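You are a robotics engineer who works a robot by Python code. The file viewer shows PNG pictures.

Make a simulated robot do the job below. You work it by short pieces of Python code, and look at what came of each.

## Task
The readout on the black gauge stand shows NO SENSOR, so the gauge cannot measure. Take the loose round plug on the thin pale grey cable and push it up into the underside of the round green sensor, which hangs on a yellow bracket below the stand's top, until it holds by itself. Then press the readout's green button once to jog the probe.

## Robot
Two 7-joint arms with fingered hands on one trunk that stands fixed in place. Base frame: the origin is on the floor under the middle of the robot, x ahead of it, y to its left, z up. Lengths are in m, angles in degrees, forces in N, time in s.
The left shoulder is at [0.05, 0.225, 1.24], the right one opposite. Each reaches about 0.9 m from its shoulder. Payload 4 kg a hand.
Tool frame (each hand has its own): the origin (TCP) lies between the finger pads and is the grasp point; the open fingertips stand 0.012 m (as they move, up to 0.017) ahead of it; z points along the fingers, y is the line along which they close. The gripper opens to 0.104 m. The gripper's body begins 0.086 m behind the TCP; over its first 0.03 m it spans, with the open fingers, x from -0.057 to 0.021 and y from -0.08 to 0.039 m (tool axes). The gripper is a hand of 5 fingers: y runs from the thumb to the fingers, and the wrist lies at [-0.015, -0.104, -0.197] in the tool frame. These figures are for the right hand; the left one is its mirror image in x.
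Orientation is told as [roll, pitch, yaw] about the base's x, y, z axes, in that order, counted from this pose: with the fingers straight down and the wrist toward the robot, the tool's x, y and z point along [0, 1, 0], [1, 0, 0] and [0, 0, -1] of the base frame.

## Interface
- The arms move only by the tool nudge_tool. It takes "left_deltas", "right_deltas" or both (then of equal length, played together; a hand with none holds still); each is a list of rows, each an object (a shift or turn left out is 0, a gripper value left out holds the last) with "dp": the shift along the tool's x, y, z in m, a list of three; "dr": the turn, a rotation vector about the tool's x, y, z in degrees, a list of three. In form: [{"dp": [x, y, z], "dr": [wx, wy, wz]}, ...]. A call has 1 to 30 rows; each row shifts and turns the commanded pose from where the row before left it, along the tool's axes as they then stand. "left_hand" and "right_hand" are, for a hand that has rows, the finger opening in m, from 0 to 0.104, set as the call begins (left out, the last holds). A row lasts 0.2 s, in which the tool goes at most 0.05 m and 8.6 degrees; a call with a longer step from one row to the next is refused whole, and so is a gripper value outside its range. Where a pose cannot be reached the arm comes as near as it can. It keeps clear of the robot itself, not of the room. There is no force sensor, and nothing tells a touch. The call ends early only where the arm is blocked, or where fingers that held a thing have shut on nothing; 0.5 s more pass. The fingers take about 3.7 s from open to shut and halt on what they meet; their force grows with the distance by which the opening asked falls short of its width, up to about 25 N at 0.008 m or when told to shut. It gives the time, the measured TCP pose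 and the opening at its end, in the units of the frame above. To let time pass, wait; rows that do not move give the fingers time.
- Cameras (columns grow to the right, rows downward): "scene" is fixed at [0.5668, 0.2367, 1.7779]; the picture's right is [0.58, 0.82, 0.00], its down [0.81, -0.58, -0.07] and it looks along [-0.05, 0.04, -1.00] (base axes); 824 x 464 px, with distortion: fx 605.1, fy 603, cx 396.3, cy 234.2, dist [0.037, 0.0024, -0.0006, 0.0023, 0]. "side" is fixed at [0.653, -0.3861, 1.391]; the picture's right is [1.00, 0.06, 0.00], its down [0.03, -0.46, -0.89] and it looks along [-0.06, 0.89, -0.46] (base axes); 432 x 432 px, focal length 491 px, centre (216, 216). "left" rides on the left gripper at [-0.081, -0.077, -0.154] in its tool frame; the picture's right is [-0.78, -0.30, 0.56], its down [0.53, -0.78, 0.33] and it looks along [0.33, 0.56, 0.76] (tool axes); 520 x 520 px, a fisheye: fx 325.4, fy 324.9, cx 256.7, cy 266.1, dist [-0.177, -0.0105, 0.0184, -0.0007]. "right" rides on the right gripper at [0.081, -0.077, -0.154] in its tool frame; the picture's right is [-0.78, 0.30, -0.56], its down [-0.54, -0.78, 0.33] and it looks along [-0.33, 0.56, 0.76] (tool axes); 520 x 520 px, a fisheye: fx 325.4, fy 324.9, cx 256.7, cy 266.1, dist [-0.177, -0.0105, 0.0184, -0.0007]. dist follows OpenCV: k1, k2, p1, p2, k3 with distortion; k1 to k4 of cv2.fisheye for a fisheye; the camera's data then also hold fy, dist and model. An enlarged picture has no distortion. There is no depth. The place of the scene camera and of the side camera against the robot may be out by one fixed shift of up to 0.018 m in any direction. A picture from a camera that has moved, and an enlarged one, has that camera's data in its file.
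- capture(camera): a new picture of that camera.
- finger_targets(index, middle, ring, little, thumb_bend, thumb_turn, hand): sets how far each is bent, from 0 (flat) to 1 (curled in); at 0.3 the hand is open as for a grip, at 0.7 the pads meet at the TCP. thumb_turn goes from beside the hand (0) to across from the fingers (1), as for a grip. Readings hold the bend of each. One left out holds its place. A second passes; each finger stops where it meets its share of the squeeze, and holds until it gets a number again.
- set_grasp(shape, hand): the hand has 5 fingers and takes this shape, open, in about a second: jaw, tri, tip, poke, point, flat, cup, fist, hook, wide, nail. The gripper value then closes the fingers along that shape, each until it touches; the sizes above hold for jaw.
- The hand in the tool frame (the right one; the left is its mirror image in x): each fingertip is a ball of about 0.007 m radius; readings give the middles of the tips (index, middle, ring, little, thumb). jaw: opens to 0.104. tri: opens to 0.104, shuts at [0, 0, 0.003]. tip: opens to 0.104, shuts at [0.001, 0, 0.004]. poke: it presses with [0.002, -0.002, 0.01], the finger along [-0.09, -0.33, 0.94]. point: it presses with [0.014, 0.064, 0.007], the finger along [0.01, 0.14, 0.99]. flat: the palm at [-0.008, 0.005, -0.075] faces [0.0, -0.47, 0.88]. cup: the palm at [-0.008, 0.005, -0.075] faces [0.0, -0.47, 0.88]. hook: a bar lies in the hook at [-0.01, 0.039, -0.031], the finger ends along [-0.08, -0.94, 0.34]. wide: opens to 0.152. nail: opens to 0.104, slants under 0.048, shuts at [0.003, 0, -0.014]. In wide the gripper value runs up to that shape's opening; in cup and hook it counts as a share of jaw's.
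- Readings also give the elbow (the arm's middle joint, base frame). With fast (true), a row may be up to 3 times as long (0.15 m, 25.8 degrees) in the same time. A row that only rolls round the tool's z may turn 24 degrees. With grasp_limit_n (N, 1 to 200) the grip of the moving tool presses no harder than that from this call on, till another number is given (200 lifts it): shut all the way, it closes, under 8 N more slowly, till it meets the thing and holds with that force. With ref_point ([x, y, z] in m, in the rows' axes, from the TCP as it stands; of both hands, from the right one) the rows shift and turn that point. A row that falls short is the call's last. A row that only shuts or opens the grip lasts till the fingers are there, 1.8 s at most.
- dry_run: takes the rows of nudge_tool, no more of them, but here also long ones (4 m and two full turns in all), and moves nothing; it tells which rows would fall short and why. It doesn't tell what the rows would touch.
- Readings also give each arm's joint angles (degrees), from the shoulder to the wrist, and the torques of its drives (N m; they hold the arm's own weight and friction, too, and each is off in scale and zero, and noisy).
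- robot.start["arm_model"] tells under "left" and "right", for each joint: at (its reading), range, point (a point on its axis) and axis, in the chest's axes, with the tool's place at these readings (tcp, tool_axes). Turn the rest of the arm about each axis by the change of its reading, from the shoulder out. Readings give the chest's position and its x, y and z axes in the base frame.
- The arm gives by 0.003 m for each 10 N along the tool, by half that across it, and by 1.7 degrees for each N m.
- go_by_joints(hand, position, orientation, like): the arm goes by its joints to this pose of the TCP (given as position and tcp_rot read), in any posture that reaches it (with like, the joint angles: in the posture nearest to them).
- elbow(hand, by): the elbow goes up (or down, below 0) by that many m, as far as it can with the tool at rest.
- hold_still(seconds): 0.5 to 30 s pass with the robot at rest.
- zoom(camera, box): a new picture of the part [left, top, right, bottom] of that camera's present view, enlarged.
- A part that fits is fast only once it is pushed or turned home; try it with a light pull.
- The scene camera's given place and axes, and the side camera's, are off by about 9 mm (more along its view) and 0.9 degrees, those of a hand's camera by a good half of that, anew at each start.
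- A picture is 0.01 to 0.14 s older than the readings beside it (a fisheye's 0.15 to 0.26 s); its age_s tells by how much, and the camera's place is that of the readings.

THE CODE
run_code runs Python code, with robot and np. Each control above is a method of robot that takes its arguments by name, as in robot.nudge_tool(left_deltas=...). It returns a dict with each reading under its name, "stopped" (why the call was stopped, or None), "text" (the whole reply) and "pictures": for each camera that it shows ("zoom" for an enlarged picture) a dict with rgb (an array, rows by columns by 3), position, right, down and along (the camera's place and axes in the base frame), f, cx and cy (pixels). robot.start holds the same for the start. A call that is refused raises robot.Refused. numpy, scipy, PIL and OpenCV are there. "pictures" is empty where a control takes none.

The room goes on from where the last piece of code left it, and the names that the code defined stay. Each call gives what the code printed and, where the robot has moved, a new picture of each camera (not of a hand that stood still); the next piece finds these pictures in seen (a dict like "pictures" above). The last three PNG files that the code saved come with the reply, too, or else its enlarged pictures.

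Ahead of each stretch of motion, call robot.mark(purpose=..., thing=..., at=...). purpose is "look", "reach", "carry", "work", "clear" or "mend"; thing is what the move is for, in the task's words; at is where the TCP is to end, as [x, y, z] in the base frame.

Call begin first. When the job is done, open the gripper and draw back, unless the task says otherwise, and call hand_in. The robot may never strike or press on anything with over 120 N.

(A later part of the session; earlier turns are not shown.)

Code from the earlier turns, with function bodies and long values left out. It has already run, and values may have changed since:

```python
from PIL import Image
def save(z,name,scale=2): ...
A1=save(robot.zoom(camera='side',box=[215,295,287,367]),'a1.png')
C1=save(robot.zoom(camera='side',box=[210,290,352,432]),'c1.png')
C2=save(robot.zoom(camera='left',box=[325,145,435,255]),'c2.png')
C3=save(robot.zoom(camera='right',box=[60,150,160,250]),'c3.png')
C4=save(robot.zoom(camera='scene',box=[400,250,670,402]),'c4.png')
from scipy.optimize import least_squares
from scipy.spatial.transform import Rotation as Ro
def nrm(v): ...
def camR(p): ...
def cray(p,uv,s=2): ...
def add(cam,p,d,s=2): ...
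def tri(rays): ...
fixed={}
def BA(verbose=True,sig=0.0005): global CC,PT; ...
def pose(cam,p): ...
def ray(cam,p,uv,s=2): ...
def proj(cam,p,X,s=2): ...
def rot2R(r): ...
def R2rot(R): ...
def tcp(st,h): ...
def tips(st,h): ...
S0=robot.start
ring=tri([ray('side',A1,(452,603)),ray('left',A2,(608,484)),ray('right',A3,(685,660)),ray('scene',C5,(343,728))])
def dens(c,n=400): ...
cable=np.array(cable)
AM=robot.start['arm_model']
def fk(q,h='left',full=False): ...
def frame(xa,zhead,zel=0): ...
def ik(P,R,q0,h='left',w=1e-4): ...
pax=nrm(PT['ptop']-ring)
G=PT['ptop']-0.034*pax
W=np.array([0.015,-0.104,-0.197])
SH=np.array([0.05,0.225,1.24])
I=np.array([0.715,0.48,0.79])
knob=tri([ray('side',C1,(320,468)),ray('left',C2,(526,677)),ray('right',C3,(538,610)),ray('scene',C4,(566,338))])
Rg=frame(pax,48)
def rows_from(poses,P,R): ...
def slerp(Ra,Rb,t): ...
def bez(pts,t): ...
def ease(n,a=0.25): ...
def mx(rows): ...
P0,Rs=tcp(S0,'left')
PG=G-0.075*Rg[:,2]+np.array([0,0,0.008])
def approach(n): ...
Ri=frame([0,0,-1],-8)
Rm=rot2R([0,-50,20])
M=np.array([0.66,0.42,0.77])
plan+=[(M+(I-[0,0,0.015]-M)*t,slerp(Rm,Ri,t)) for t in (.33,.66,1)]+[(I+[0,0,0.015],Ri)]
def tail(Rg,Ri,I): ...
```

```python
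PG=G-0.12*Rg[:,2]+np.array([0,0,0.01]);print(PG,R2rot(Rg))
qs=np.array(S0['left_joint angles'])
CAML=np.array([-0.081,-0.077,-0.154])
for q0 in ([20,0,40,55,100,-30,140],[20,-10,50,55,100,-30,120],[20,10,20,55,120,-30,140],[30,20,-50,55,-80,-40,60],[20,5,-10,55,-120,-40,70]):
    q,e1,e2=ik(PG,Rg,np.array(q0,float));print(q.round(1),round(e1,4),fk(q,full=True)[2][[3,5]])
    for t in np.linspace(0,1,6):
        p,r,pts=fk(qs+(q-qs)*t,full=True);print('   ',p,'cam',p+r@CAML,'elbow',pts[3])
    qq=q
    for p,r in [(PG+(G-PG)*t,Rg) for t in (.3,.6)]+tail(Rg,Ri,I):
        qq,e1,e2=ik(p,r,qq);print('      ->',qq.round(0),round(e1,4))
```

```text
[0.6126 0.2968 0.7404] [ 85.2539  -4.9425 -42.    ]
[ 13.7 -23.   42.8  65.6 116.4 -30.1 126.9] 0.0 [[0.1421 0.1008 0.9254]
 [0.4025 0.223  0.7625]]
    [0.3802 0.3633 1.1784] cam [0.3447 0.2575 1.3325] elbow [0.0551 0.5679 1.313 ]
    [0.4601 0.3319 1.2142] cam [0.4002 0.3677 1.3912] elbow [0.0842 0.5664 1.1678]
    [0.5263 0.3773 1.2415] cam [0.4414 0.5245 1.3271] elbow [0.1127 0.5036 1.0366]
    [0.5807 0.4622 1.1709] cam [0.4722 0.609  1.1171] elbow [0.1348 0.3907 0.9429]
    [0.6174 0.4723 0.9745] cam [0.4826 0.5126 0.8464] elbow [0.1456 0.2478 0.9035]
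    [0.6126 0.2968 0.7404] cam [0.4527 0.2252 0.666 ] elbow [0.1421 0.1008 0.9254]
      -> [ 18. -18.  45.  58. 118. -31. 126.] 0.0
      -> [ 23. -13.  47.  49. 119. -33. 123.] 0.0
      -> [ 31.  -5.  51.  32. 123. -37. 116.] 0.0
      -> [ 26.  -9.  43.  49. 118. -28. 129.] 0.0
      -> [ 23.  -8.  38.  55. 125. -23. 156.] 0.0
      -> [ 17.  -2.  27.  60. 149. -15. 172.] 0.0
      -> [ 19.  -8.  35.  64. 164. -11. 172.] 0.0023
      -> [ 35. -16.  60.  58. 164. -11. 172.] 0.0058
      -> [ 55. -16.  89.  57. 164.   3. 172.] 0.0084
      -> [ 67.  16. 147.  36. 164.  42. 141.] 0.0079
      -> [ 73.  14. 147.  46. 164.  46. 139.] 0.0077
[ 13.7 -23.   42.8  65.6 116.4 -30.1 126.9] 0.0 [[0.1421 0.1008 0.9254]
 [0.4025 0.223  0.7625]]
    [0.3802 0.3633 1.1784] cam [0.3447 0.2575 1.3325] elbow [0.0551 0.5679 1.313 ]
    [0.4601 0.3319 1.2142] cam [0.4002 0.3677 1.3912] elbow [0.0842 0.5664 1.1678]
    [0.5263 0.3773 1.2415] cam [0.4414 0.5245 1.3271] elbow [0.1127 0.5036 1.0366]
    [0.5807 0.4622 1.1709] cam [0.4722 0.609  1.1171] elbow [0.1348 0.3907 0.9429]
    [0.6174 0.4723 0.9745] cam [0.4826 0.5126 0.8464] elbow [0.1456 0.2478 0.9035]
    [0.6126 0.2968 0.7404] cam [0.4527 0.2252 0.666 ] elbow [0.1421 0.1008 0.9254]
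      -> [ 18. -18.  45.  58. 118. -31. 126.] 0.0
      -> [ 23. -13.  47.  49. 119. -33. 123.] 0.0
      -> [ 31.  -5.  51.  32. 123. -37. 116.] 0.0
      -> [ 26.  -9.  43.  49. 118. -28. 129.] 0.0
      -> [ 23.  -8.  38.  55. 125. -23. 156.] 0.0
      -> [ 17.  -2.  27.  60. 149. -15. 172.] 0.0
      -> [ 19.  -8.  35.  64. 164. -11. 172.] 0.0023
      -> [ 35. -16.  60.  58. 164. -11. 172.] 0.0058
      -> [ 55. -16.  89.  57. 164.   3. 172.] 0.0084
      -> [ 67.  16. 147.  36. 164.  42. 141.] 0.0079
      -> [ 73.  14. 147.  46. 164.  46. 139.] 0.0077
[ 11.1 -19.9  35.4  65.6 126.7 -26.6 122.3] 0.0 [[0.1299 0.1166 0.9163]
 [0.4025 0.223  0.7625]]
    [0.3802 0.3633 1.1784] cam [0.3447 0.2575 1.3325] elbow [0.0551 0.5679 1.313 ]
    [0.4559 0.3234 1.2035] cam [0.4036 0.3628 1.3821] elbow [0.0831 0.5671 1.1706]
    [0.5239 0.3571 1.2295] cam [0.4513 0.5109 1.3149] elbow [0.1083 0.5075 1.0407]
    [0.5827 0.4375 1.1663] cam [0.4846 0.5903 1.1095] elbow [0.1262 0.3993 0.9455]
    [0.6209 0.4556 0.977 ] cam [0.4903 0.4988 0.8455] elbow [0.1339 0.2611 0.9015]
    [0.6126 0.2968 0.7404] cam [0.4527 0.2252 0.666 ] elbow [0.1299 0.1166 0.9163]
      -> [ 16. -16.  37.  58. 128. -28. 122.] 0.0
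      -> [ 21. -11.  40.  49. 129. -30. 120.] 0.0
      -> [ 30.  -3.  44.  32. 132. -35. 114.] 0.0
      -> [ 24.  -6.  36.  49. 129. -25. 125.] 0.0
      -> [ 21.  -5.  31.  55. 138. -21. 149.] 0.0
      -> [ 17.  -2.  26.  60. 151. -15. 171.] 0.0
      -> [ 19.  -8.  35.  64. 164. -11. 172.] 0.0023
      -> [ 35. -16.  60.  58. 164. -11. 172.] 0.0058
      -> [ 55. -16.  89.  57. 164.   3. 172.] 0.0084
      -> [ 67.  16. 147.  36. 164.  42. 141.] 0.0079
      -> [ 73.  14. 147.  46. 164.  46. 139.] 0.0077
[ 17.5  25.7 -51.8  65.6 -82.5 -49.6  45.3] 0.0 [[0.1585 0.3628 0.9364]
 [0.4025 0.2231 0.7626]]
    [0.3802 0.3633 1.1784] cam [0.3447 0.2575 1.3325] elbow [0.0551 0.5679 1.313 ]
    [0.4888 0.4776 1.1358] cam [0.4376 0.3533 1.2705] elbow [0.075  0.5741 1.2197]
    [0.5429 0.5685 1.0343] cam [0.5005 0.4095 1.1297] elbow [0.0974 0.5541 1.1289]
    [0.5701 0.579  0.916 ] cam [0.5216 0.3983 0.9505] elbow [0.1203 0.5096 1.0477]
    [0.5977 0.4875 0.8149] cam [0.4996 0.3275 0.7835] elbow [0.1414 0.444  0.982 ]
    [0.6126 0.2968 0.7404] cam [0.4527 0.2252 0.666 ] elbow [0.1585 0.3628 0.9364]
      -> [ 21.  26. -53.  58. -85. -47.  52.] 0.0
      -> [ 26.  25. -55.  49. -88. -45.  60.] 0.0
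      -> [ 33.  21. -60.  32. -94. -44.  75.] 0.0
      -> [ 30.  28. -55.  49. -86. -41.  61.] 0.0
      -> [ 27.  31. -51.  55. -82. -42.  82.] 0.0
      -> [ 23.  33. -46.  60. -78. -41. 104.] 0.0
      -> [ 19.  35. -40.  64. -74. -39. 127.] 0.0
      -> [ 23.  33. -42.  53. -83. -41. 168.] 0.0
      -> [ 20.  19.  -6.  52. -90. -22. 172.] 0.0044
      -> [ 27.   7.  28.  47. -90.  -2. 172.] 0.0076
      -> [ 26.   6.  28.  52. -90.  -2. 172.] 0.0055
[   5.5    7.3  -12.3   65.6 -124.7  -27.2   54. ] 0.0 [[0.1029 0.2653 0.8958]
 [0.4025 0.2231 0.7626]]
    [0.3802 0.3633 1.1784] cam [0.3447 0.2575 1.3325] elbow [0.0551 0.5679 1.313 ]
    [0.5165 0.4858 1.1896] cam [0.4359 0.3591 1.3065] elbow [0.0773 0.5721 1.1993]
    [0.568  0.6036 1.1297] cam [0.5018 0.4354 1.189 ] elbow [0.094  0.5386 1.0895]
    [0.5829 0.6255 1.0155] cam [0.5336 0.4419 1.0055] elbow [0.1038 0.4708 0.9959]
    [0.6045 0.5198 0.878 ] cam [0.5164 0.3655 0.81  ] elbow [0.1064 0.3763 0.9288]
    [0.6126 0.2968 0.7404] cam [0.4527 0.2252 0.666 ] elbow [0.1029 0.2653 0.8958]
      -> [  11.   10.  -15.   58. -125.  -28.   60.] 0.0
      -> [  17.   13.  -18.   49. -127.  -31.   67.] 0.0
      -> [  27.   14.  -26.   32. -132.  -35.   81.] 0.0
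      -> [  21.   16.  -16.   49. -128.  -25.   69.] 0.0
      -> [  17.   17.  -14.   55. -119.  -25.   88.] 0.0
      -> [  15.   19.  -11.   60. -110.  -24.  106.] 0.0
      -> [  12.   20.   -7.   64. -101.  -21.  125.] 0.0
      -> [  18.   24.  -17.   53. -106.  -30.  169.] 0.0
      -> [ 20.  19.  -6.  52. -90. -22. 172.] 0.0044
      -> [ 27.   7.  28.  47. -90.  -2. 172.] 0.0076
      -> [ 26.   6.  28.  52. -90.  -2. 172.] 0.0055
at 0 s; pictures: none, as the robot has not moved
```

```python
for q0 in ([10,7,-10,65,40,25,-110],[15,20,-35,65,80,35,-130],[10,-5,10,65,0,20,-90],[15,25,-50,65,95,50,-135]):
    q,e1,e2=ik(PG,Rg,np.array(q0,float));print(q.round(1),round(e1,4),fk(q,full=True)[2][[3,5]])
    for t in np.linspace(0,1,11):
        p,r,pts=fk(qs+(q-qs)*t,full=True);d=nrm(PG-P0);off=np.linalg.norm((p-P0)-d*((p-P0)@d));print('   ',p,'fing',p+r@[0,0.06,0],'cam',p+r@CAML,round(off,3))
    qq=q
    for p,r in [(PG+(G-PG)*t,Rg) for t in (.3,.6)]+tail(Rg,Ri,I):
        qq,e1,e2=ik(p,r,qq);print('      ->',qq.round(0),round(e1,4))
```

```text
[   4.8    2.4   -4.2   65.5   39.9   23.3 -117.7] 0.0 [[0.0992 0.2381 0.8931]
 [0.4025 0.2231 0.7624]]
    [0.3802 0.3633 1.1784] fing [0.4345 0.3888 1.1785] cam [0.3447 0.2575 1.3325] 0.001
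    [0.435  0.3651 1.1705] fing [0.4938 0.3759 1.175 ] cam [0.3593 0.285  1.3256] 0.046
    [0.4887 0.3786 1.1564] fing [0.547  0.3776 1.1702] cam [0.3753 0.3192 1.2972] 0.09
    [0.539  0.4003 1.131 ] fing [0.5932 0.3909 1.155 ] cam [0.3948 0.3517 1.2453] 0.13
    [0.583  0.4244 1.0916] fing [0.6313 0.409  1.1237] cam [0.4179 0.3756 1.1726] 0.162
    [0.6178 0.4444 1.0383] fing [0.6606 0.4237 1.0749] cam [0.4425 0.3869 1.0847] 0.183
    [0.6409 0.4535 0.9742] fing [0.6802 0.4275 1.0114] cam [0.4643 0.3839 0.9882] 0.187
    [0.651  0.4459 0.9051] fing [0.6895 0.4146 0.9388] cam [0.4789 0.366  0.8905] 0.172
    [0.6485 0.4177 0.8381] fing [0.6884 0.3817 0.8649] cam [0.4826 0.3332 0.7992] 0.135
    [0.635  0.3676 0.7809] fing [0.6772 0.3285 0.7979] cam [0.4736 0.2858 0.722 ] 0.077
    [0.6126 0.2968 0.7404] fing [0.657  0.2568 0.7456] cam [0.4527 0.2252 0.666 ] 0.0
      -> [  10.    6.   -6.   58.   40.   25. -113.] 0.0
      -> [  16.    9.  -10.   49.   39.   28. -107.] 0.0
      -> [ 26.  12. -16.  32.  36.  34. -96.] 0.0
      -> [  20.   12.   -8.   49.   38.   23. -104.] 0.0
      -> [ 17.  13.  -6.  55.  48.  22. -86.] 0.0
      -> [ 14.  15.  -4.  60.  58.  20. -69.] 0.0
      -> [ 11.  16.  -1.  64.  69.  17. -51.] 0.0
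      -> [ 17.  22. -12.  53.  68.  27.  -9.] 0.0
      -> [ 25.  22. -20.  37.  66.  35.  31.] 0.0
      -> [ 41.  17. -28.   7.  58.  42.  78.] 0.0011
      -> [ 30.  21. -18.  32.  66.  34.  60.] 0.0
[  10.2   18.3  -32.9   65.5   81.5   39.  -134.5] 0.0 [[0.1261 0.3248 0.9127]
 [0.4025 0.2231 0.7624]]
    [0.3802 0.3633 1.1784] fing [0.4345 0.3888 1.1785] cam [0.3447 0.2575 1.3325] 0.001
    [0.4249 0.3545 1.1564] fing [0.4844 0.3625 1.1568] cam [0.3562 0.281  1.318 ] 0.03
    [0.4726 0.3529 1.1323] fing [0.5317 0.3461 1.1404] cam [0.3685 0.3107 1.2859] 0.061
    [0.5215 0.3572 1.1018] fing [0.5759 0.3404 1.121 ] cam [0.3844 0.3377 1.2322] 0.09
    [0.5684 0.3649 1.0626] fing [0.6155 0.3424 1.0922] cam [0.4048 0.3544 1.1592] 0.116
    [0.6091 0.3731 1.014 ] fing [0.6489 0.3468 1.0505] cam [0.4288 0.3571 1.0725] 0.133
    [0.6393 0.378  0.9572] fing [0.6738 0.3479 0.996 ] cam [0.453  0.3463 0.9792] 0.138
    [0.6555 0.3756 0.8956] fing [0.6882 0.3411 0.9322] cam [0.4723 0.3251 0.8858] 0.127
    [0.6558 0.3624 0.8347] fing [0.6905 0.3237 0.8647] cam [0.481  0.2966 0.7982] 0.1
    [0.6407 0.3363 0.781 ] fing [0.68   0.2952 0.8002] cam [0.475  0.263  0.7228] 0.057
    [0.6126 0.2968 0.7404] fing [0.657  0.2568 0.7456] cam [0.4527 0.2252 0.666 ] 0.0
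      -> [  15.   19.  -35.   58.   79.   38. -128.] 0.0
      -> [  21.   20.  -38.   49.   76.   38. -119.] 0.0
      -> [  30.   18.  -44.   32.   70.   40. -104.] 0.0
      -> [  25.   23.  -37.   49.   78.   33. -118.] 0.0
      -> [ 21.  25. -33.  55.  83.  34. -98.] 0.0
      -> [ 18.  27. -29.  60.  89.  33. -77.] 0.0
      -> [ 14.  28. -24.  64.  95.  31. -56.] 0.0
      -> [ 20.  29. -29.  53.  87.  35. -12.] 0.0
      -> [ 28.  27. -35.  37.  82.  40.  29.] 0.0
      -> [ 41.  17. -43.   7.  74.  43.  77.] 0.0011
      -> [ 32.  25. -34.  32.  83.  38.  58.] 0.0
[  5.4  -7.2  11.5  65.5  -0.1  19.7 -91.3] 0.0 [[0.1024 0.1848 0.8957]
 [0.4025 0.2231 0.7624]]
    [0.3802 0.3633 1.1784] fing [0.4345 0.3888 1.1785] cam [0.3447 0.2575 1.3325] 0.001
    [0.4456 0.3739 1.1847] fing [0.5033 0.3879 1.1934] cam [0.3635 0.289  1.3339] 0.063
    [0.5042 0.4017 1.183 ] fing [0.5604 0.4075 1.2031] cam [0.3841 0.3279 1.3108] 0.121
    [0.5538 0.4408 1.1653] fing [0.6056 0.441  1.1956] cam [0.4082 0.3659 1.2623] 0.173
    [0.5924 0.4821 1.1272] fing [0.6392 0.4776 1.1645] cam [0.4349 0.3965 1.1909] 0.214
    [0.6189 0.5149 1.0694] fing [0.6623 0.5052 1.1096] cam [0.4604 0.4147 1.1017] 0.24
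    [0.6335 0.529  0.9969] fing [0.6761 0.5132 1.036 ] cam [0.4797 0.4169 1.0013] 0.245
    [0.6378 0.5167 0.918 ] fing [0.6817 0.4943 0.9522] cam [0.4888 0.4001 0.8979] 0.225
    [0.6344 0.4737 0.8427] fing [0.68   0.4447 0.8687] cam [0.4859 0.3622 0.8014] 0.178
    [0.6257 0.3995 0.7806] fing [0.6717 0.3644 0.7964] cam [0.4726 0.3033 0.7213] 0.103
    [0.6126 0.2968 0.7404] fing [0.657  0.2568 0.7456] cam [0.4527 0.2252 0.666 ] 0.0
      -> [ 10.  -3.  11.  58.   1.  21. -89.] 0.0
      -> [ 16.   0.  11.  49.   1.  24. -87.] 0.0
      -> [ 26.   5.   9.  32.   1.  31. -83.] 0.0
      -> [ 20.   4.  10.  49.   1.  20. -83.] 0.0
      -> [ 17.   6.   9.  55.  12.  18. -65.] 0.0
      -> [ 14.   7.  10.  60.  25.  14. -48.] 0.0
      -> [ 12.   8.  12.  64.  38.  11. -31.] 0.0
      -> [16. 15.  2. 53. 45. 21.  1.] 0.0
      -> [24. 18. -6. 37. 48. 31. 36.] 0.0
      -> [ 40.  16. -13.   7.  43.  41.  79.] 0.0011
      -> [29. 17. -3. 32. 48. 30. 64.] 0.0
[  16.5   25.   -49.6   65.5   95.8   48.4 -134.8] 0.0 [[0.1544 0.3591 0.9334]
 [0.4025 0.2231 0.7624]]
    [0.3802 0.3633 1.1784] fing [0.4345 0.3888 1.1785] cam [0.3447 0.2575 1.3325] 0.001
    [0.4218 0.3503 1.1513] fing [0.4813 0.3578 1.1502] cam [0.3561 0.2799 1.3154] 0.025
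    [0.4675 0.3431 1.1239] fing [0.5266 0.3353 1.1301] cam [0.368  0.308  1.2822] 0.053
    [0.5156 0.3415 1.0917] fing [0.5701 0.324  1.1096] cam [0.3833 0.3326 1.2282] 0.079
    [0.563  0.3441 1.0519] fing [0.6104 0.3216 1.081 ] cam [0.403  0.3457 1.155 ] 0.103
    [0.605  0.3486 1.0031] fing [0.645  0.3233 1.04  ] cam [0.4264 0.3438 1.0686] 0.118
    [0.6368 0.352  0.9465] fing [0.6714 0.3236 0.9864] cam [0.4502 0.3288 0.976 ] 0.122
    [0.6542 0.3511 0.8855] fing [0.6869 0.3182 0.9236] cam [0.4695 0.3053 0.8833] 0.112
    [0.6552 0.3427 0.8263] fing [0.6898 0.305  0.8576] cam [0.4786 0.2784 0.7963] 0.087
    [0.6403 0.3248 0.7758] fing [0.6794 0.284  0.7959] cam [0.4733 0.2514 0.7217] 0.048
    [0.6126 0.2968 0.7404] fing [0.657  0.2568 0.7456] cam [0.4527 0.2252 0.666 ] 0.0
      -> [  20.   25.  -51.   58.   94.   46. -128.] 0.0
      -> [  25.   24.  -53.   49.   90.   44. -120.] 0.0
      -> [  33.   21.  -58.   32.   84.   44. -105.] 0.0
      -> [  29.   27.  -53.   49.   92.   40. -119.] 0.0
      -> [ 26.  30. -49.  55.  96.  41. -98.] 0.0
      -> [ 23.  33. -44.  60. 100.  40. -76.] 0.0
      -> [ 19.  35. -38.  64. 105.  38. -54.] 0.0
      -> [ 23.  33. -40.  53.  96.  40. -12.] 0.0
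      -> [ 29.  29. -44.  37.  90.  42.  28.] 0.0
      -> [ 42.  18. -52.   7.  82.  43.  77.] 0.0011
      -> [ 34.  27. -43.  32.  92.  41.  57.] 0.0
at 0 s; pictures: none, as the robot has not moved
```

```python
robot.mark(purpose='reach',thing='the loose round plug',at=[float(v) for v in G])
st=robot.set_grasp(shape='tri',hand='left');print(st['text'])
st=robot.go_by_joints(hand='left',position=[float(v) for v in PG],orientation=[float(v) for v in R2rot(Rg)],like=[11,19.5,-35,65.5,83.5,40,-134.5]);print(st['text'])
S1=st
```

```text
time: 0.9
left_position: [0.3803, 0.3626, 1.1771]
left_tcp_rot: [-0.1, -0.1, 25.3]
left_opening: 0.1024
left_shape: tri
left_bend: [0.31, 0.3, 0.92, 0.92, 0.3, 0.97]
left_fingertips: [[-0.0083, 0.0572, 0.0027], [0.0084, 0.0594, 0.0039], [0.025, -0.008, -0.0505], [0.0355, -0.0086, -0.0547], [0.0006, -0.0593, 0.0016]]
left_joint angles: [11.3, 100.9, 14.8, 137.1, 81.2, -88.4, 72.3]
left_joint torques: [4.9, 10.86, 5.86, -3.47, -0.73, 0.29, 0.03]
left_elbow: [0.055, 0.5684, 1.3131]
right_position: [0.5443, -0.0004, 1.2013]
right_tcp_rot: [0.0, 0.0, 25.1]
right_opening: 0.1038
right_shape: jaw
right_bend: [0.3, 0.3, 0.3, 0.3, 0.3, 0.97]
right_fingertips: [[0.0058, 0.0574, 0.0032], [-0.0106, 0.0585, 0.0046], [-0.0275, 0.0589, 0.0003], [-0.0421, 0.0564, -0.0198], [-0.0003, -0.0591, 0.0026]]
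right_joint angles: [87.7, 21.5, -60.1, 100.2, 64.1, -94.3, 45.1]
right_joint torques: [17.7, 0.39, 3.93, -1.71, -0.56, 0.61, -0.23]
right_elbow: [0.3829, -0.3391, 1.238]
chest position: [0.0011, -0.0002, 1.241]
chest axes: [[1.0, 0.0, 0.0], [0.0, 1.0, 0.0], [0.0, 0.0, 1.0]]
time: 5.5
left_position: [0.6125, 0.2962, 0.7395]
left_tcp_rot: [85.3, -5.0, -42.0]
left_opening: 0.1024
left_shape: tri
left_bend: [0.31, 0.3, 0.95, 0.96, 0.3, 0.97]
left_fingertips: [[-0.0083, 0.0572, 0.0027], [0.0084, 0.0594, 0.0039], [0.0247, -0.0072, -0.0552], [0.036, -0.0078, -0.0609], [0.0004, -0.0596, 0.0026]]
left_joint angles: [10.0, 18.0, -32.1, 65.5, 80.4, 38.5, -134.1]
left_joint torques: [10.28, 2.77, 2.91, 6.37, -0.52, 0.71, 0.05]
left_elbow: [0.1241, 0.3241, 0.9134]
right_position: [0.5443, -0.0003, 1.2013]
right_tcp_rot: [0.0, 0.0, 25.1]
right_opening: 0.1038
right_shape: jaw
right_bend: [0.3, 0.3, 0.3, 0.3, 0.3, 0.97]
right_fingertips: [[0.0058, 0.0574, 0.0032], [-0.0106, 0.0585, 0.0046], [-0.0275, 0.0589, 0.0003], [-0.0421, 0.0564, -0.0198], [-0.0003, -0.0591, 0.0026]]
right_joint angles: [87.7, 21.5, -60.1, 100.2, 64.1, -94.3, 45.1]
right_joint torques: [17.38, 0.81, 3.93, -1.72, -0.55, 0.62, -0.26]
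right_elbow: [0.3829, -0.3391, 1.238]
chest position: [0.0011, -0.0002, 1.241]
chest axes: [[1.0, 0.0, 0.0], [0.0, 1.0, 0.0], [0.0, 0.0, 1.0]]
at 6 s; pictures: scene, left, side
```

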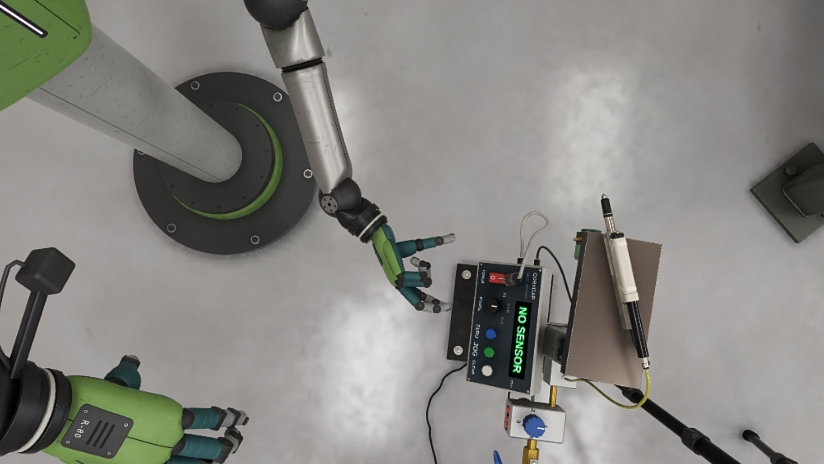

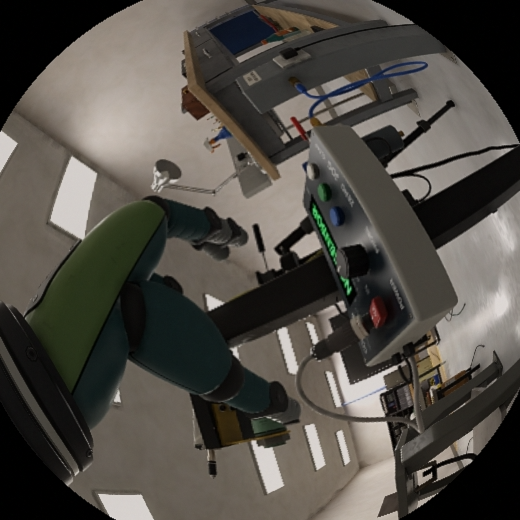

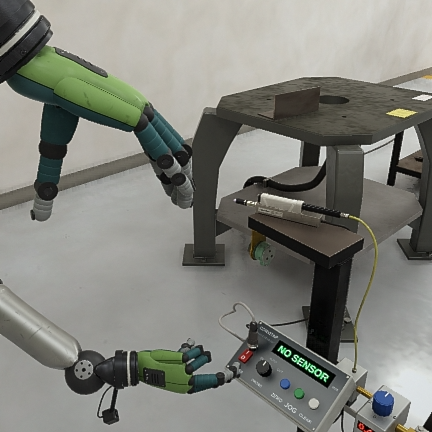

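```python
def saveg(z,name,scale=2,g=0.6):
    p=z['pictures']['zoom'] if 'pictures' in z else z
    im=Image.fromarray((255*(p['rgb']/255.)**g).astype(np.uint8))
    im=im.resize((int(im.width*scale),int(im.height*scale)),Image.LANCZOS);im.save(name);return p
E1=saveg(robot.zoom(camera='left',box=[300,280,400,380]),'e1.png')
E2=saveg(robot.zoom(camera='left',box=[195,380,305,490]),'e2.png')
E3=saveg(robot.zoom(camera='left',box=[260,135,450,325]),'e3.png')
```

```text
at 6 s; pictures: e1.png, e2.png, e3.png
```

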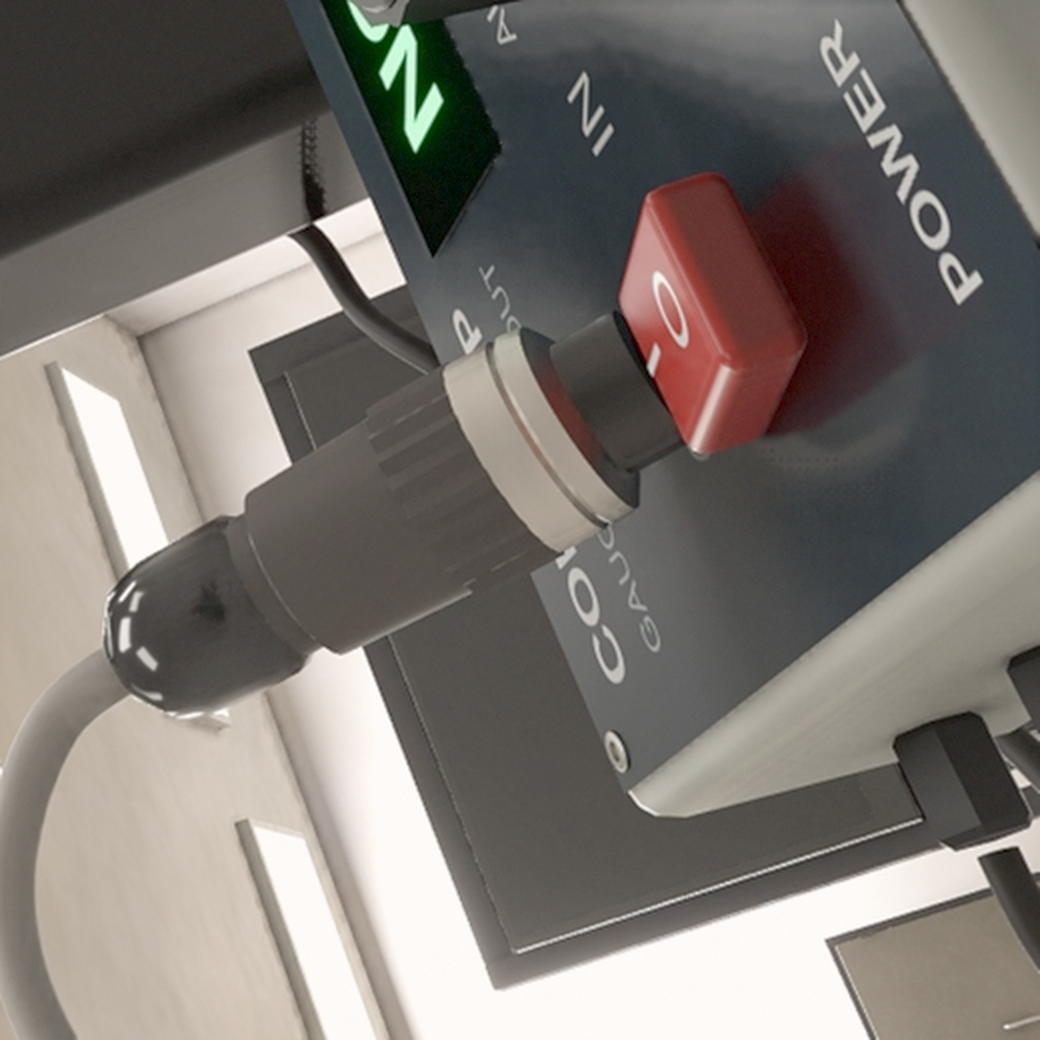

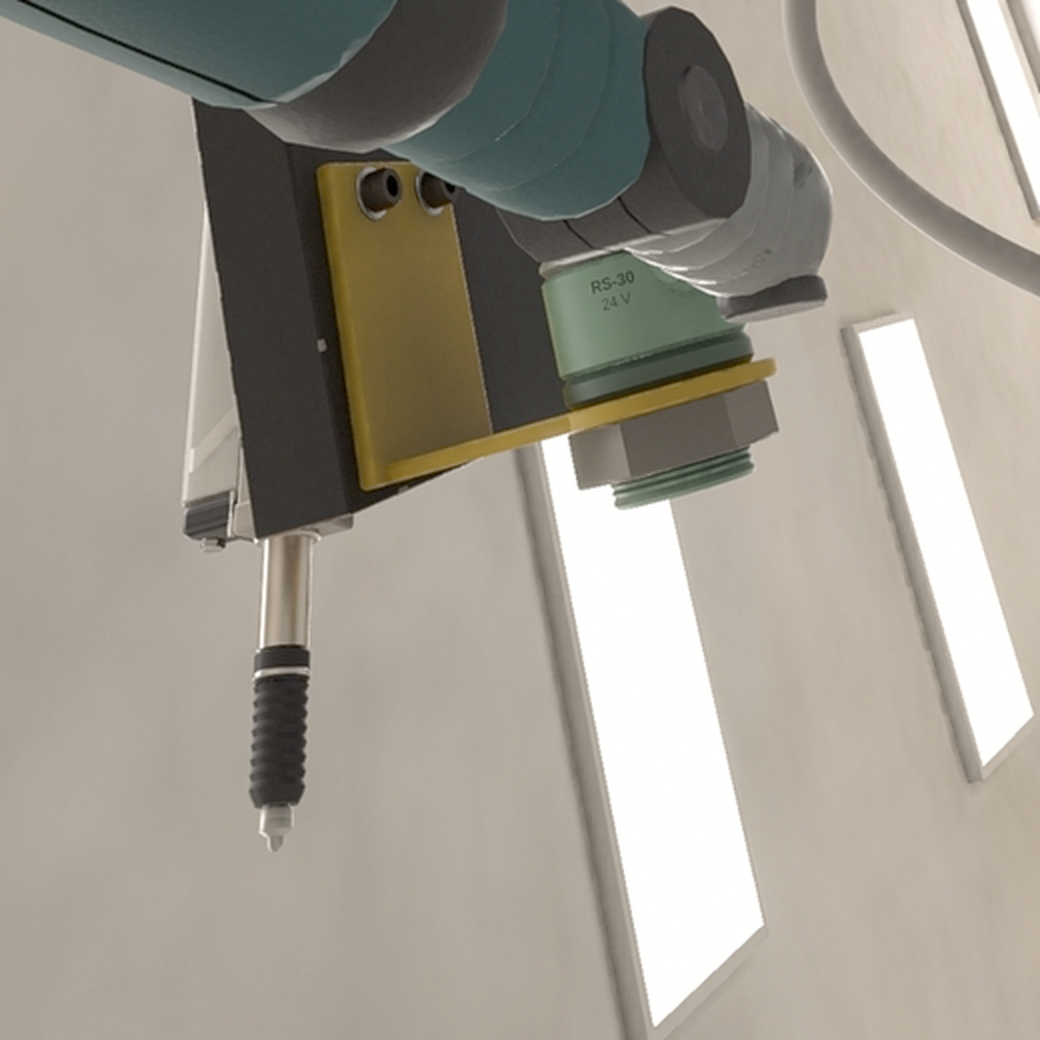

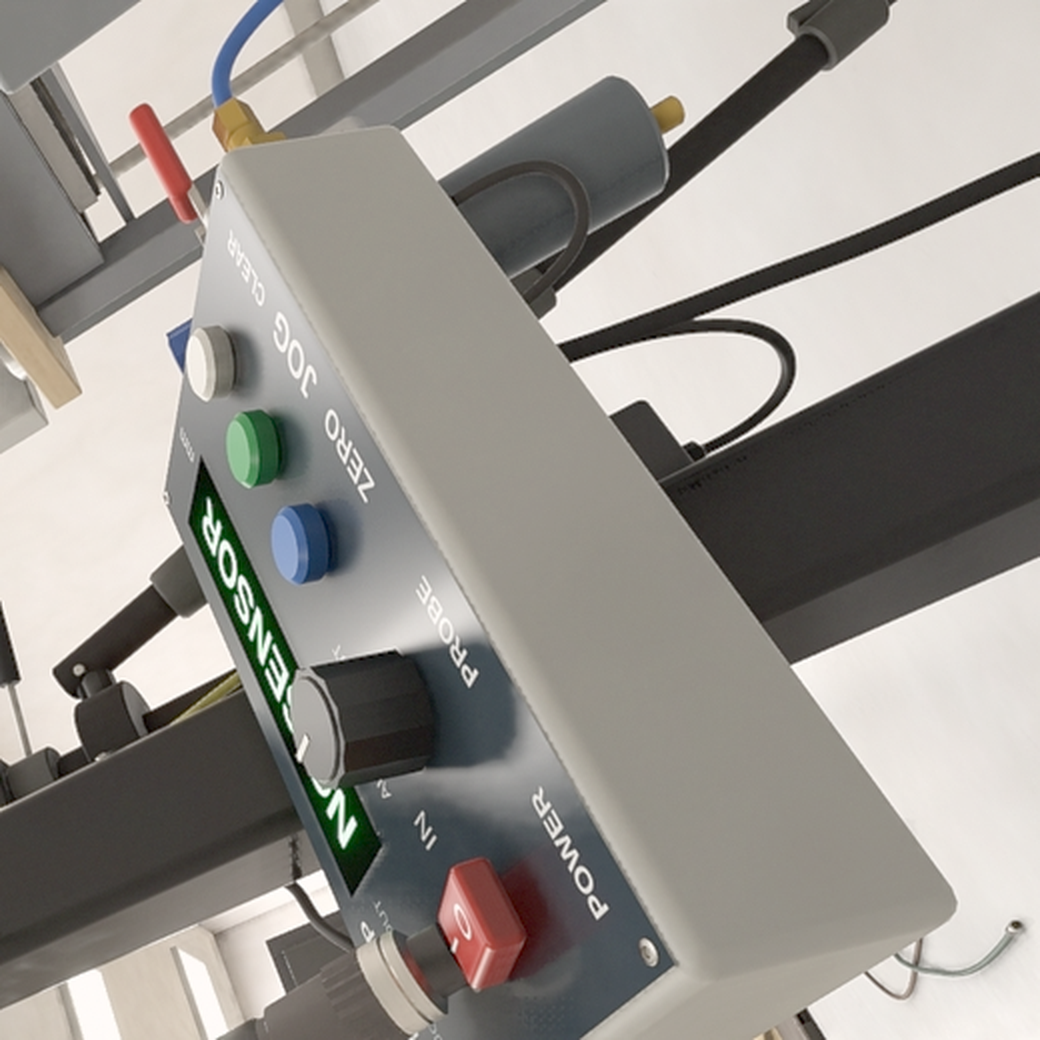

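```python
F1=save(robot.zoom(camera='side',box=[170,320,250,400]),'f1.png')
F2=save(robot.zoom(camera='scene',box=[360,222,540,324]),'f2.png')
F3=save(robot.capture(camera='right')['pictures']['right'],'f3.png')
t1=tips(S1,'left');print(proj('side',F1,t1),proj('scene',F2,t1))
```

```text
[[685.4488 610.3368]
 [702.2465 528.9168]
 [158.449  418.6174]
 [128.2928 373.6012]
 [212.4791 262.5532]] [[755.2534 742.8725]
 [774.0047 753.1804]
 [511.6993 358.2378]
 [488.2664 345.6212]
 [822.7201 137.3965]]
at 6 s; pictures: f1.png, f2.png, f3.png
```

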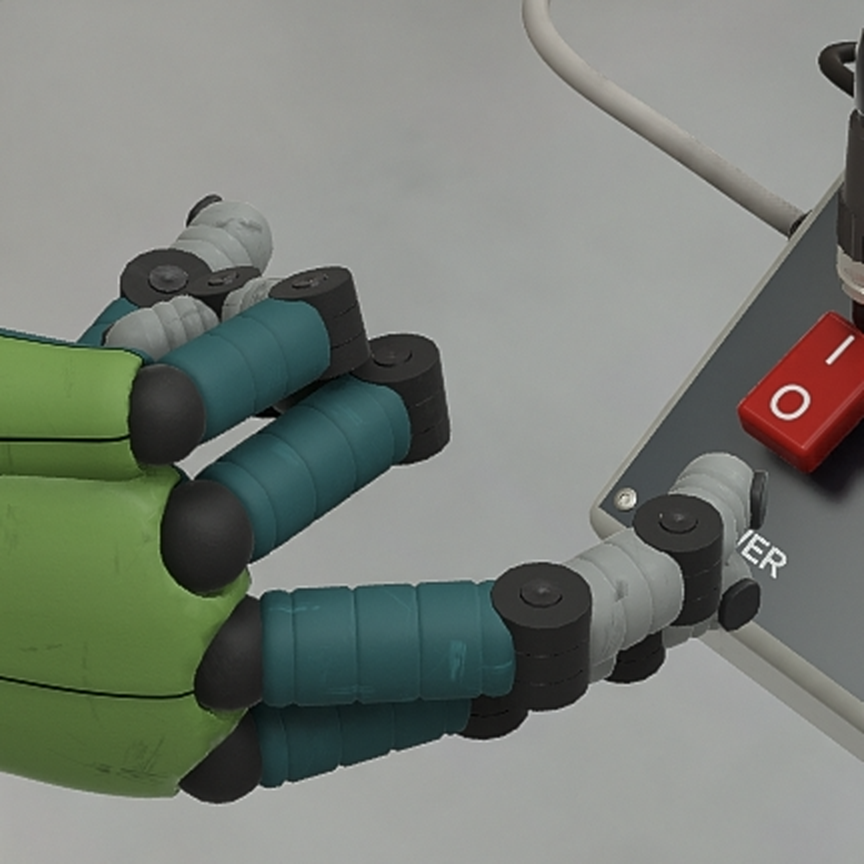

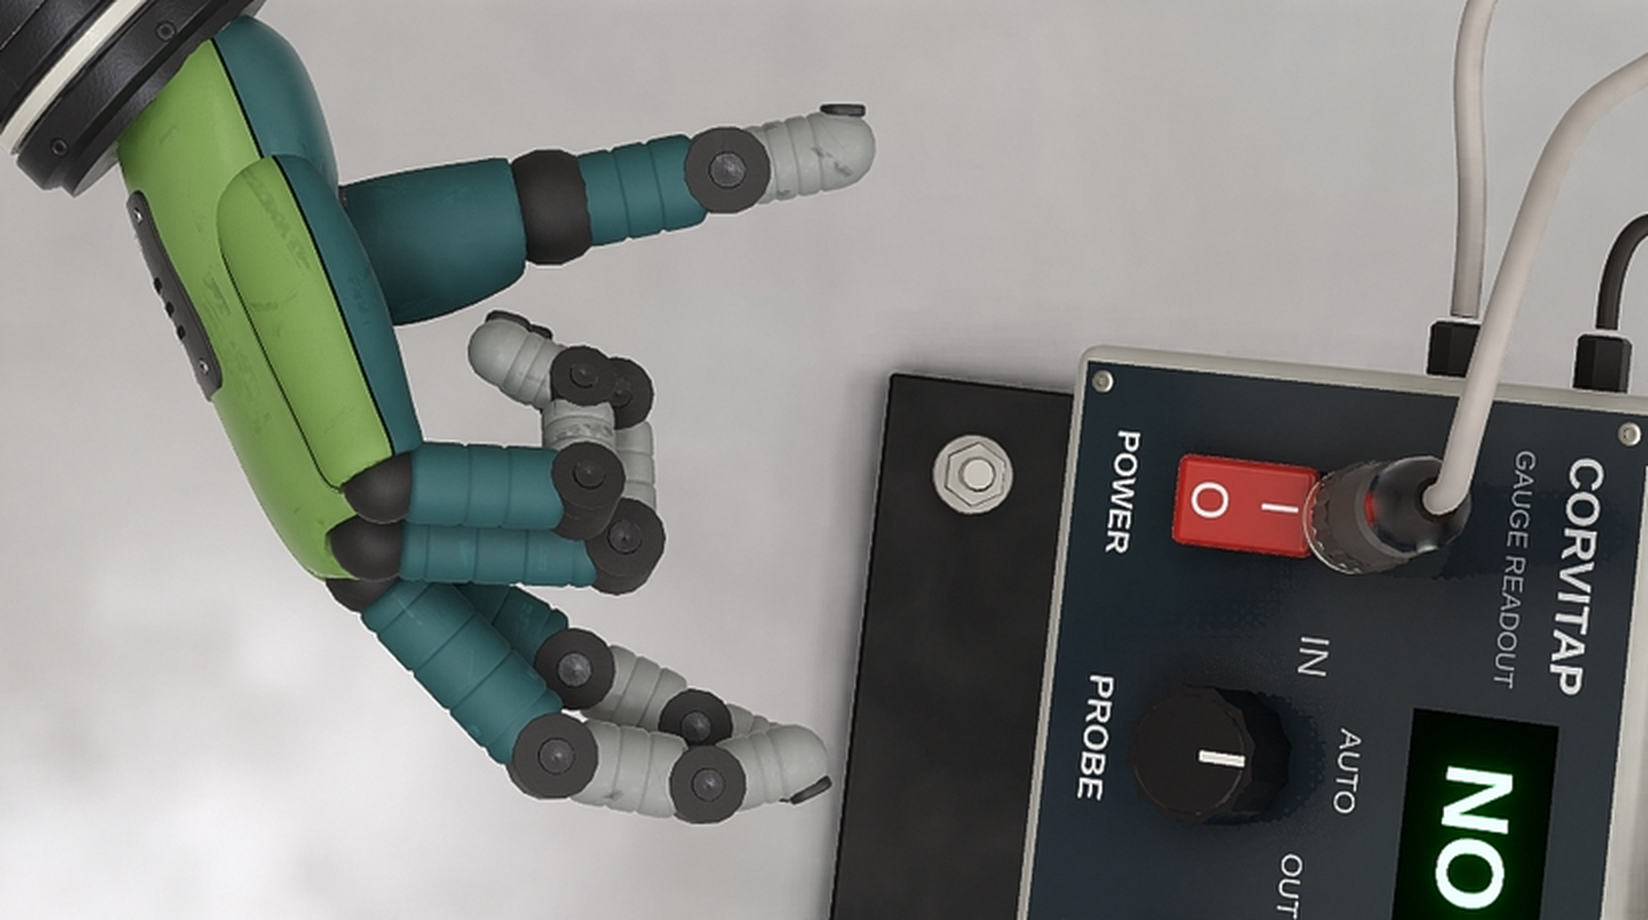

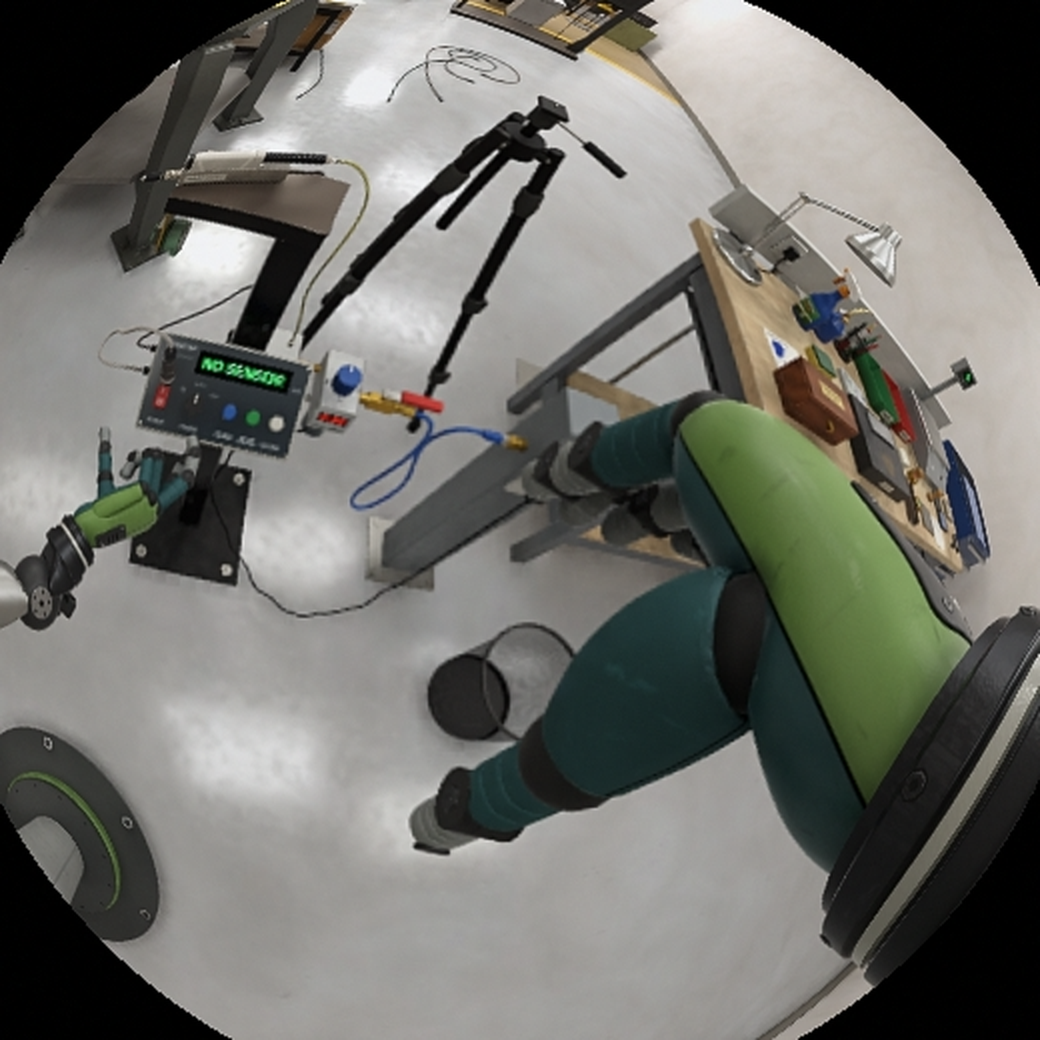

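```python
fixed.update(th1=(t1[4],0.0007),mi1=(t1[1],0.0007),li1=(t1[3],0.001))
add('side',F1,dict(th1=(237,236),mi1=(714,493)))
add('scene',F2,dict(th1=(839,149),mi1=(791,761),li1=(499,352)))
add('left',E1,dict(TL=(616,750),dTL=(433,256),dBL=(501,150),O=(670,309)))
add('left',E3,dict(BL=(649,951),BR=(218,189),TR=(166,498),dBR=(202,457),dTR=(189,519),blue=(287,547),green=(240,451),white=(197,365)))
add('left',E2,dict(cFLt=(257,537),cFLb=(353,512),ptip=(275,851)))
BA()
ex=nrm(PT['TR']+PT['BR']-PT['TL']-PT['BL']); eu=nrm(PT['TR']+PT['TL']-PT['BR']-PT['BL']); en=nrm(np.cross(ex,eu))
print(ex,eu,en,np.degrees(np.arctan2(ex[1],ex[0])),np.linalg.norm(PT['TR']-PT['TL']),np.linalg.norm(PT['TR']-PT['BR']))
print(proj('left',E2,t1[4]),E2['f'])
def fitcyl(edges,p0,a0,nr):
    # edges: (ray, radius index)
    a0=nrm(a0);u=nrm(np.cross(a0,[1,0,0]));v=np.cross(a0,u)
    def f(x):
        p=p0+x[0]*u+x[1]*v;a=nrm(a0+x[2]*u+x[3]*v)
        return [abs((p-o)@nrm(np.cross(d,a)))-x[4+k] for (o,d),k in edges]
    s=least_squares(f,[0,0,0,0]+[0.01]*nr);x=s.x
    return p0+x[0]*u+x[1]*v,nrm(a0+x[2]*u+x[3]*v),x[4:],np.array(f(x))*1000
ed=[]
for cam,p,L in (('left',E1,[((247,494),0),((365,422),0),((345,654),0),((466,594),0),((450,364),1),((515,330),1),((565,549),1),((632,510),1),((555,347),2),((610,312),2),((635,471),2),((678,446),2)]),
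                ('side',A1,[((401,450),0),((398,505),0),((518,460),0),((517,510),0),((390,600),1),((515,605),1),((408,648),2),((491,655),2)])):
    ed+=[(ray(cam,p,uv),k) for uv,k in L]
pc,pa,rad,res=fitcyl(ed,PT['ptop']-0.035*pax,pax,3);print(pc,pa,rad,res)
def along(cam,p,uv,pc,pa):
    o,d=ray(cam,p,uv);return np.linalg.lstsq(np.c_[pa,-d],o-pc,rcond=None)[0][0]
for n,L in dict(top=[(104,625),(135,695)],body0=[(245,495),(342,655)],knurl0=[(368,415),(470,595)],ring0=[(445,367),(560,552)],ring1=[(522,328),(637,505)],nose=[(615,310),(682,444)]).items():
    print(n,[round(along('left',E1,uv,pc,pa),4) for uv in L])
print('face',-(pc-PT['dBL'])@en/(pa@en))
```

```text
scene [ 0.0078  0.0055 -0.0079] [-0.0268 -1.0267  0.3581]
side [ 0.0075  0.0053 -0.0013] [0.2477 0.1725 0.0149]
left [0.0014 0.0026 0.0028] [-0.5392  0.0643  0.2656]
right [-0.0002  0.0022  0.0047] [-0.7743  0.2152  0.047 ]
TL [0.7067 0.4327 0.7107] [('si', 0.3), ('sc', 0.4), ('le', 0.1)]
BL [0.6412 0.3608 0.6546] [('si', 0.3), ('le', 1.0), ('ri', 0.3), ('sc', 0.7), ('le', 0.2)]
TR [0.8633 0.29   0.7112] [('si', 0.2), ('le', 0.7), ('ri', 0.6), ('sc', 0.7), ('le', 0.1)]
BR [0.7978 0.2178 0.655 ] [('si', 0.2), ('le', 0.5), ('ri', 0.3), ('sc', 0.4), ('le', 0.3)]
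dTL [0.7453 0.3878 0.7066] [('si', 0.4), ('le', 0.9), ('ri', 0.4), ('sc', 0.4), ('le', 0.2)]
dBL [0.7278 0.3692 0.6917] [('si', 0.5), ('le', 0.7), ('ri', 0.8), ('sc', 0.8), ('le', 0.8)]
dTR [0.8449 0.297  0.7063] [('si', 1.1), ('le', 0.4), ('ri', 1.8), ('sc', 0.3), ('le', 1.4)]
dBR [0.8276 0.2787 0.692 ] [('si', 1.1), ('le', 1.1), ('ri', 1.2), ('sc', 1.8), ('le', 2.9)]
blue [0.7511 0.298  0.6795] [('si', 1.1), ('le', 0.2), ('ri', 0.5), ('sc', 0.1), ('le', 0.3)]
green [0.7755 0.2756 0.6796] [('si', 0.8), ('le', 0.1), ('ri', 0.2), ('sc', 0.2), ('le', 0.3)]
white [0.7998 0.2532 0.6799] [('si', 0.8), ('le', 1.3), ('ri', 0.2), ('sc', 0.4), ('le', 0.5)]
O [0.6716 0.3615 0.6803] [('si', 0.4), ('le', 0.4), ('ri', 0.8), ('sc', 0.4), ('le', 0.3)]
cFLt [0.6744 0.4769 0.9414] [('sc', 0.7), ('le', 0.5), ('ri', 0.3), ('si', 0.6), ('le', 0.2)]
cFLb [0.6743 0.4771 0.916 ] [('sc', 1.3), ('le', 1.1), ('ri', 0.5), ('si', 0.4), ('le', 0.3)]
ptip [0.6428 0.5209 0.955 ] [('sc', 0.5), ('ri', 0.3), ('le', 0.2)]
ptop [0.6907 0.388  0.7495] [('sc', 3.2), ('si', 0.3), ('le', 1.7), ('ri', 0.7)]
led [0.7204 0.4742 0.8635] [('ri', 0.0), ('si', 0.0)]
h1 [0.7157 0.4688 0.8488] [('ri', 0.3), ('si', 0.5)]
h2 [0.7252 0.4793 0.8489] [('ri', 0.3), ('si', 0.5)]
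rth None [('si', 0.3)]
lth None [('si', 0.9)]
lix None [('sc', 0.5)]
rix None [('sc', 0.7)]
th1 None [('si', 2.5), ('sc', 1.2)]
mi1 None [('si', 2.5), ('sc', 0.3)]
li1 None [('sc', 0.7)]
[ 0.7387 -0.674   0.0023] [0.5824 0.641  0.4999] [-0.3384 -0.3679  0.8661] -42.379930485012395 0.21186927896724891 0.11246114381041314
[[765.603  218.2803]] 822.1
[0.6907 0.3837 0.7148] [0.0109 0.1582 0.9874] [0.0097 0.0104 0.007 ] [-0.3696 -0.0061 -0.4074  0.0226  0.0902 -0.204   0.0196 -0.2324 -0.1874  0.1169  0.0816 -0.0544  0.1677  0.2277  0.0353  0.3298  0.129   0.1976  0.0597
 -0.0164]
top [np.float64(0.035), np.float64(0.0359)]
body0 [np.float64(0.0135), np.float64(0.0133)]
knurl0 [np.float64(-0.0025), np.float64(-0.0017)]
ring0 [np.float64(-0.0121), np.float64(-0.0119)]
ring1 [np.float64(-0.0209), np.float64(-0.0209)]
nose [np.float64(-0.0297), np.float64(-0.0279)]
face -0.03424395929214112
at 6 s; pictures: none, as the robot has not moved
```

```python
G=pc+0.001*pa
Pc,Rc=PG.copy(),Rg.copy()
I=np.array([0.713,0.481,0.795])
for el in (0,3,5,7):
    Rg2=frame(pa,48,el);Ri2=frame([0,0,-1],-8,el)
    print(el,np.linalg.norm(G+Rg2@W-SH),np.linalg.norm(I-[0,0,0.015]+Ri2@W-SH),Ri2[:,2])
    print(robot.dry_run(left_deltas=rows_from(tail(Rg2,Ri2,I),Pc,Rc))['text'].split('\n')[0])
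knob=tri([ray('side',C1,(320,468)),ray('left',C2,(526,677)),ray('right',C3,(538,610)),ray('scene',C4,(566,338)),ray('left',E3,(312,728))])
Rg2=frame(pa,48,4);print('knob in tool',Rg2.T@(knob-G),Rg2.T@(knob+0.012*eu-G),'switch',Rg2.T@(PT['O']-G),'BL',Rg2.T@(PT['BL']-G))
```

```text
0 0.6624284639378187 0.681021606678729 [ 0.9903 -0.1392  0.    ]
every row is in reach
3 0.6694862394000812 0.6735328715015837 [ 0.9889 -0.139  -0.0523]
every row is in reach
5 0.6744297788262719 0.6687669591235956 [ 0.9865 -0.1386 -0.0872]
every row is in reach
7 0.6795522621804214 0.6641937675439453 [ 0.9829 -0.1381 -0.1219]
every row is in reach
knob in tool [-0.0318  0.049  -0.0274] [-0.0252  0.0497 -0.0174] switch [-0.037  -0.0027 -0.0274] BL [-0.0615 -0.0273 -0.0469]
at 6 s; pictures: scene, side
```

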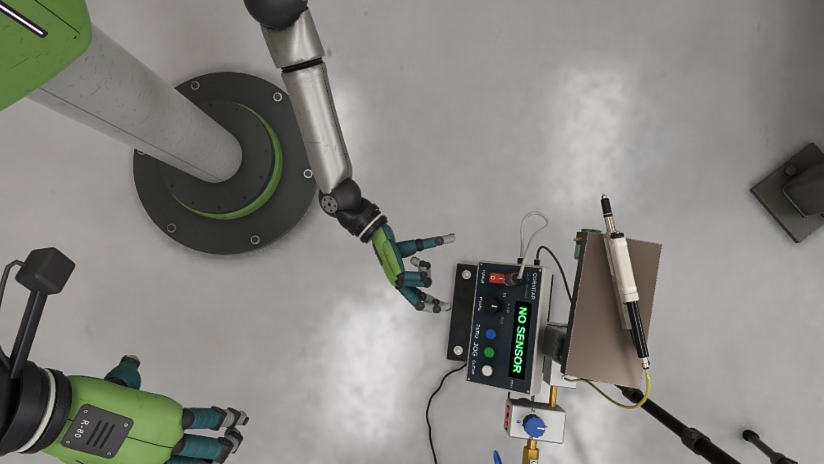

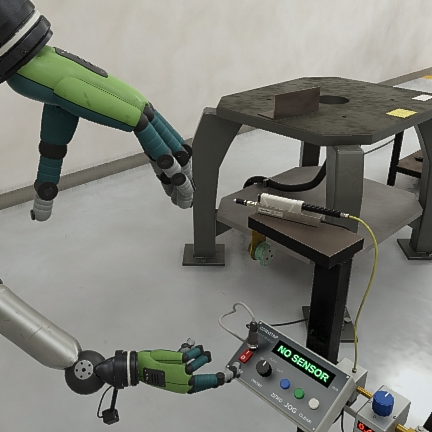

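```python
Rg=frame(pa,48,3.5)
def go(poses,show=True,**kw):
    global Pc,Rc,st
    rows=rows_from(poses,Pc,Rc)
    st=robot.nudge_tool(left_deltas=rows,**kw)
    Pc,Rc=poses[-1]
    p,r=tcp(st,'left')
    if show:
        print(mx(rows),'stopped',st['stopped'],'pos',p,'err mm',(p-Pc)*1000,'rot err',np.degrees(Ro.from_matrix(r@Rc.T).as_rotvec()),'open',st['left_opening'])
        print(st['left_joint angles'],st['left_joint torques'],st['left_fingertips'])
    return st
def line(P,R,n,a=0.25): return [(Pc+(P-Pc)*t,slerp(Rc,R,t)) for t in ease(n,a)]
S2=go(line(G-0.04*Rg[:,2]+0.003*Rg[:,0],Rg,8),left_hand=0.045)
```

```text
(8, np.float64(0.013262084307821881), np.float64(0.21497214470104803)) stopped None pos [0.6628 0.3529 0.7212] err mm [-0.8923 -1.8202 -0.1093] rot err [ 0.0882 -0.0067 -0.0931] open 0.0446
[22.2, 18.6, -38.3, 43.9, 71.4, 40.4, -113.7] [12.4, 3.52, 3.14, 5.03, -0.32, 1.01, 0.09] [[-0.0092, 0.0292, 0.0042], [0.0087, 0.0286, 0.0041], [0.0247, -0.0072, -0.0552], [0.0375, -0.0078, -0.061], [-0.0005, -0.0315, 0.0029]]
at 8 s; pictures: scene, left, side
```

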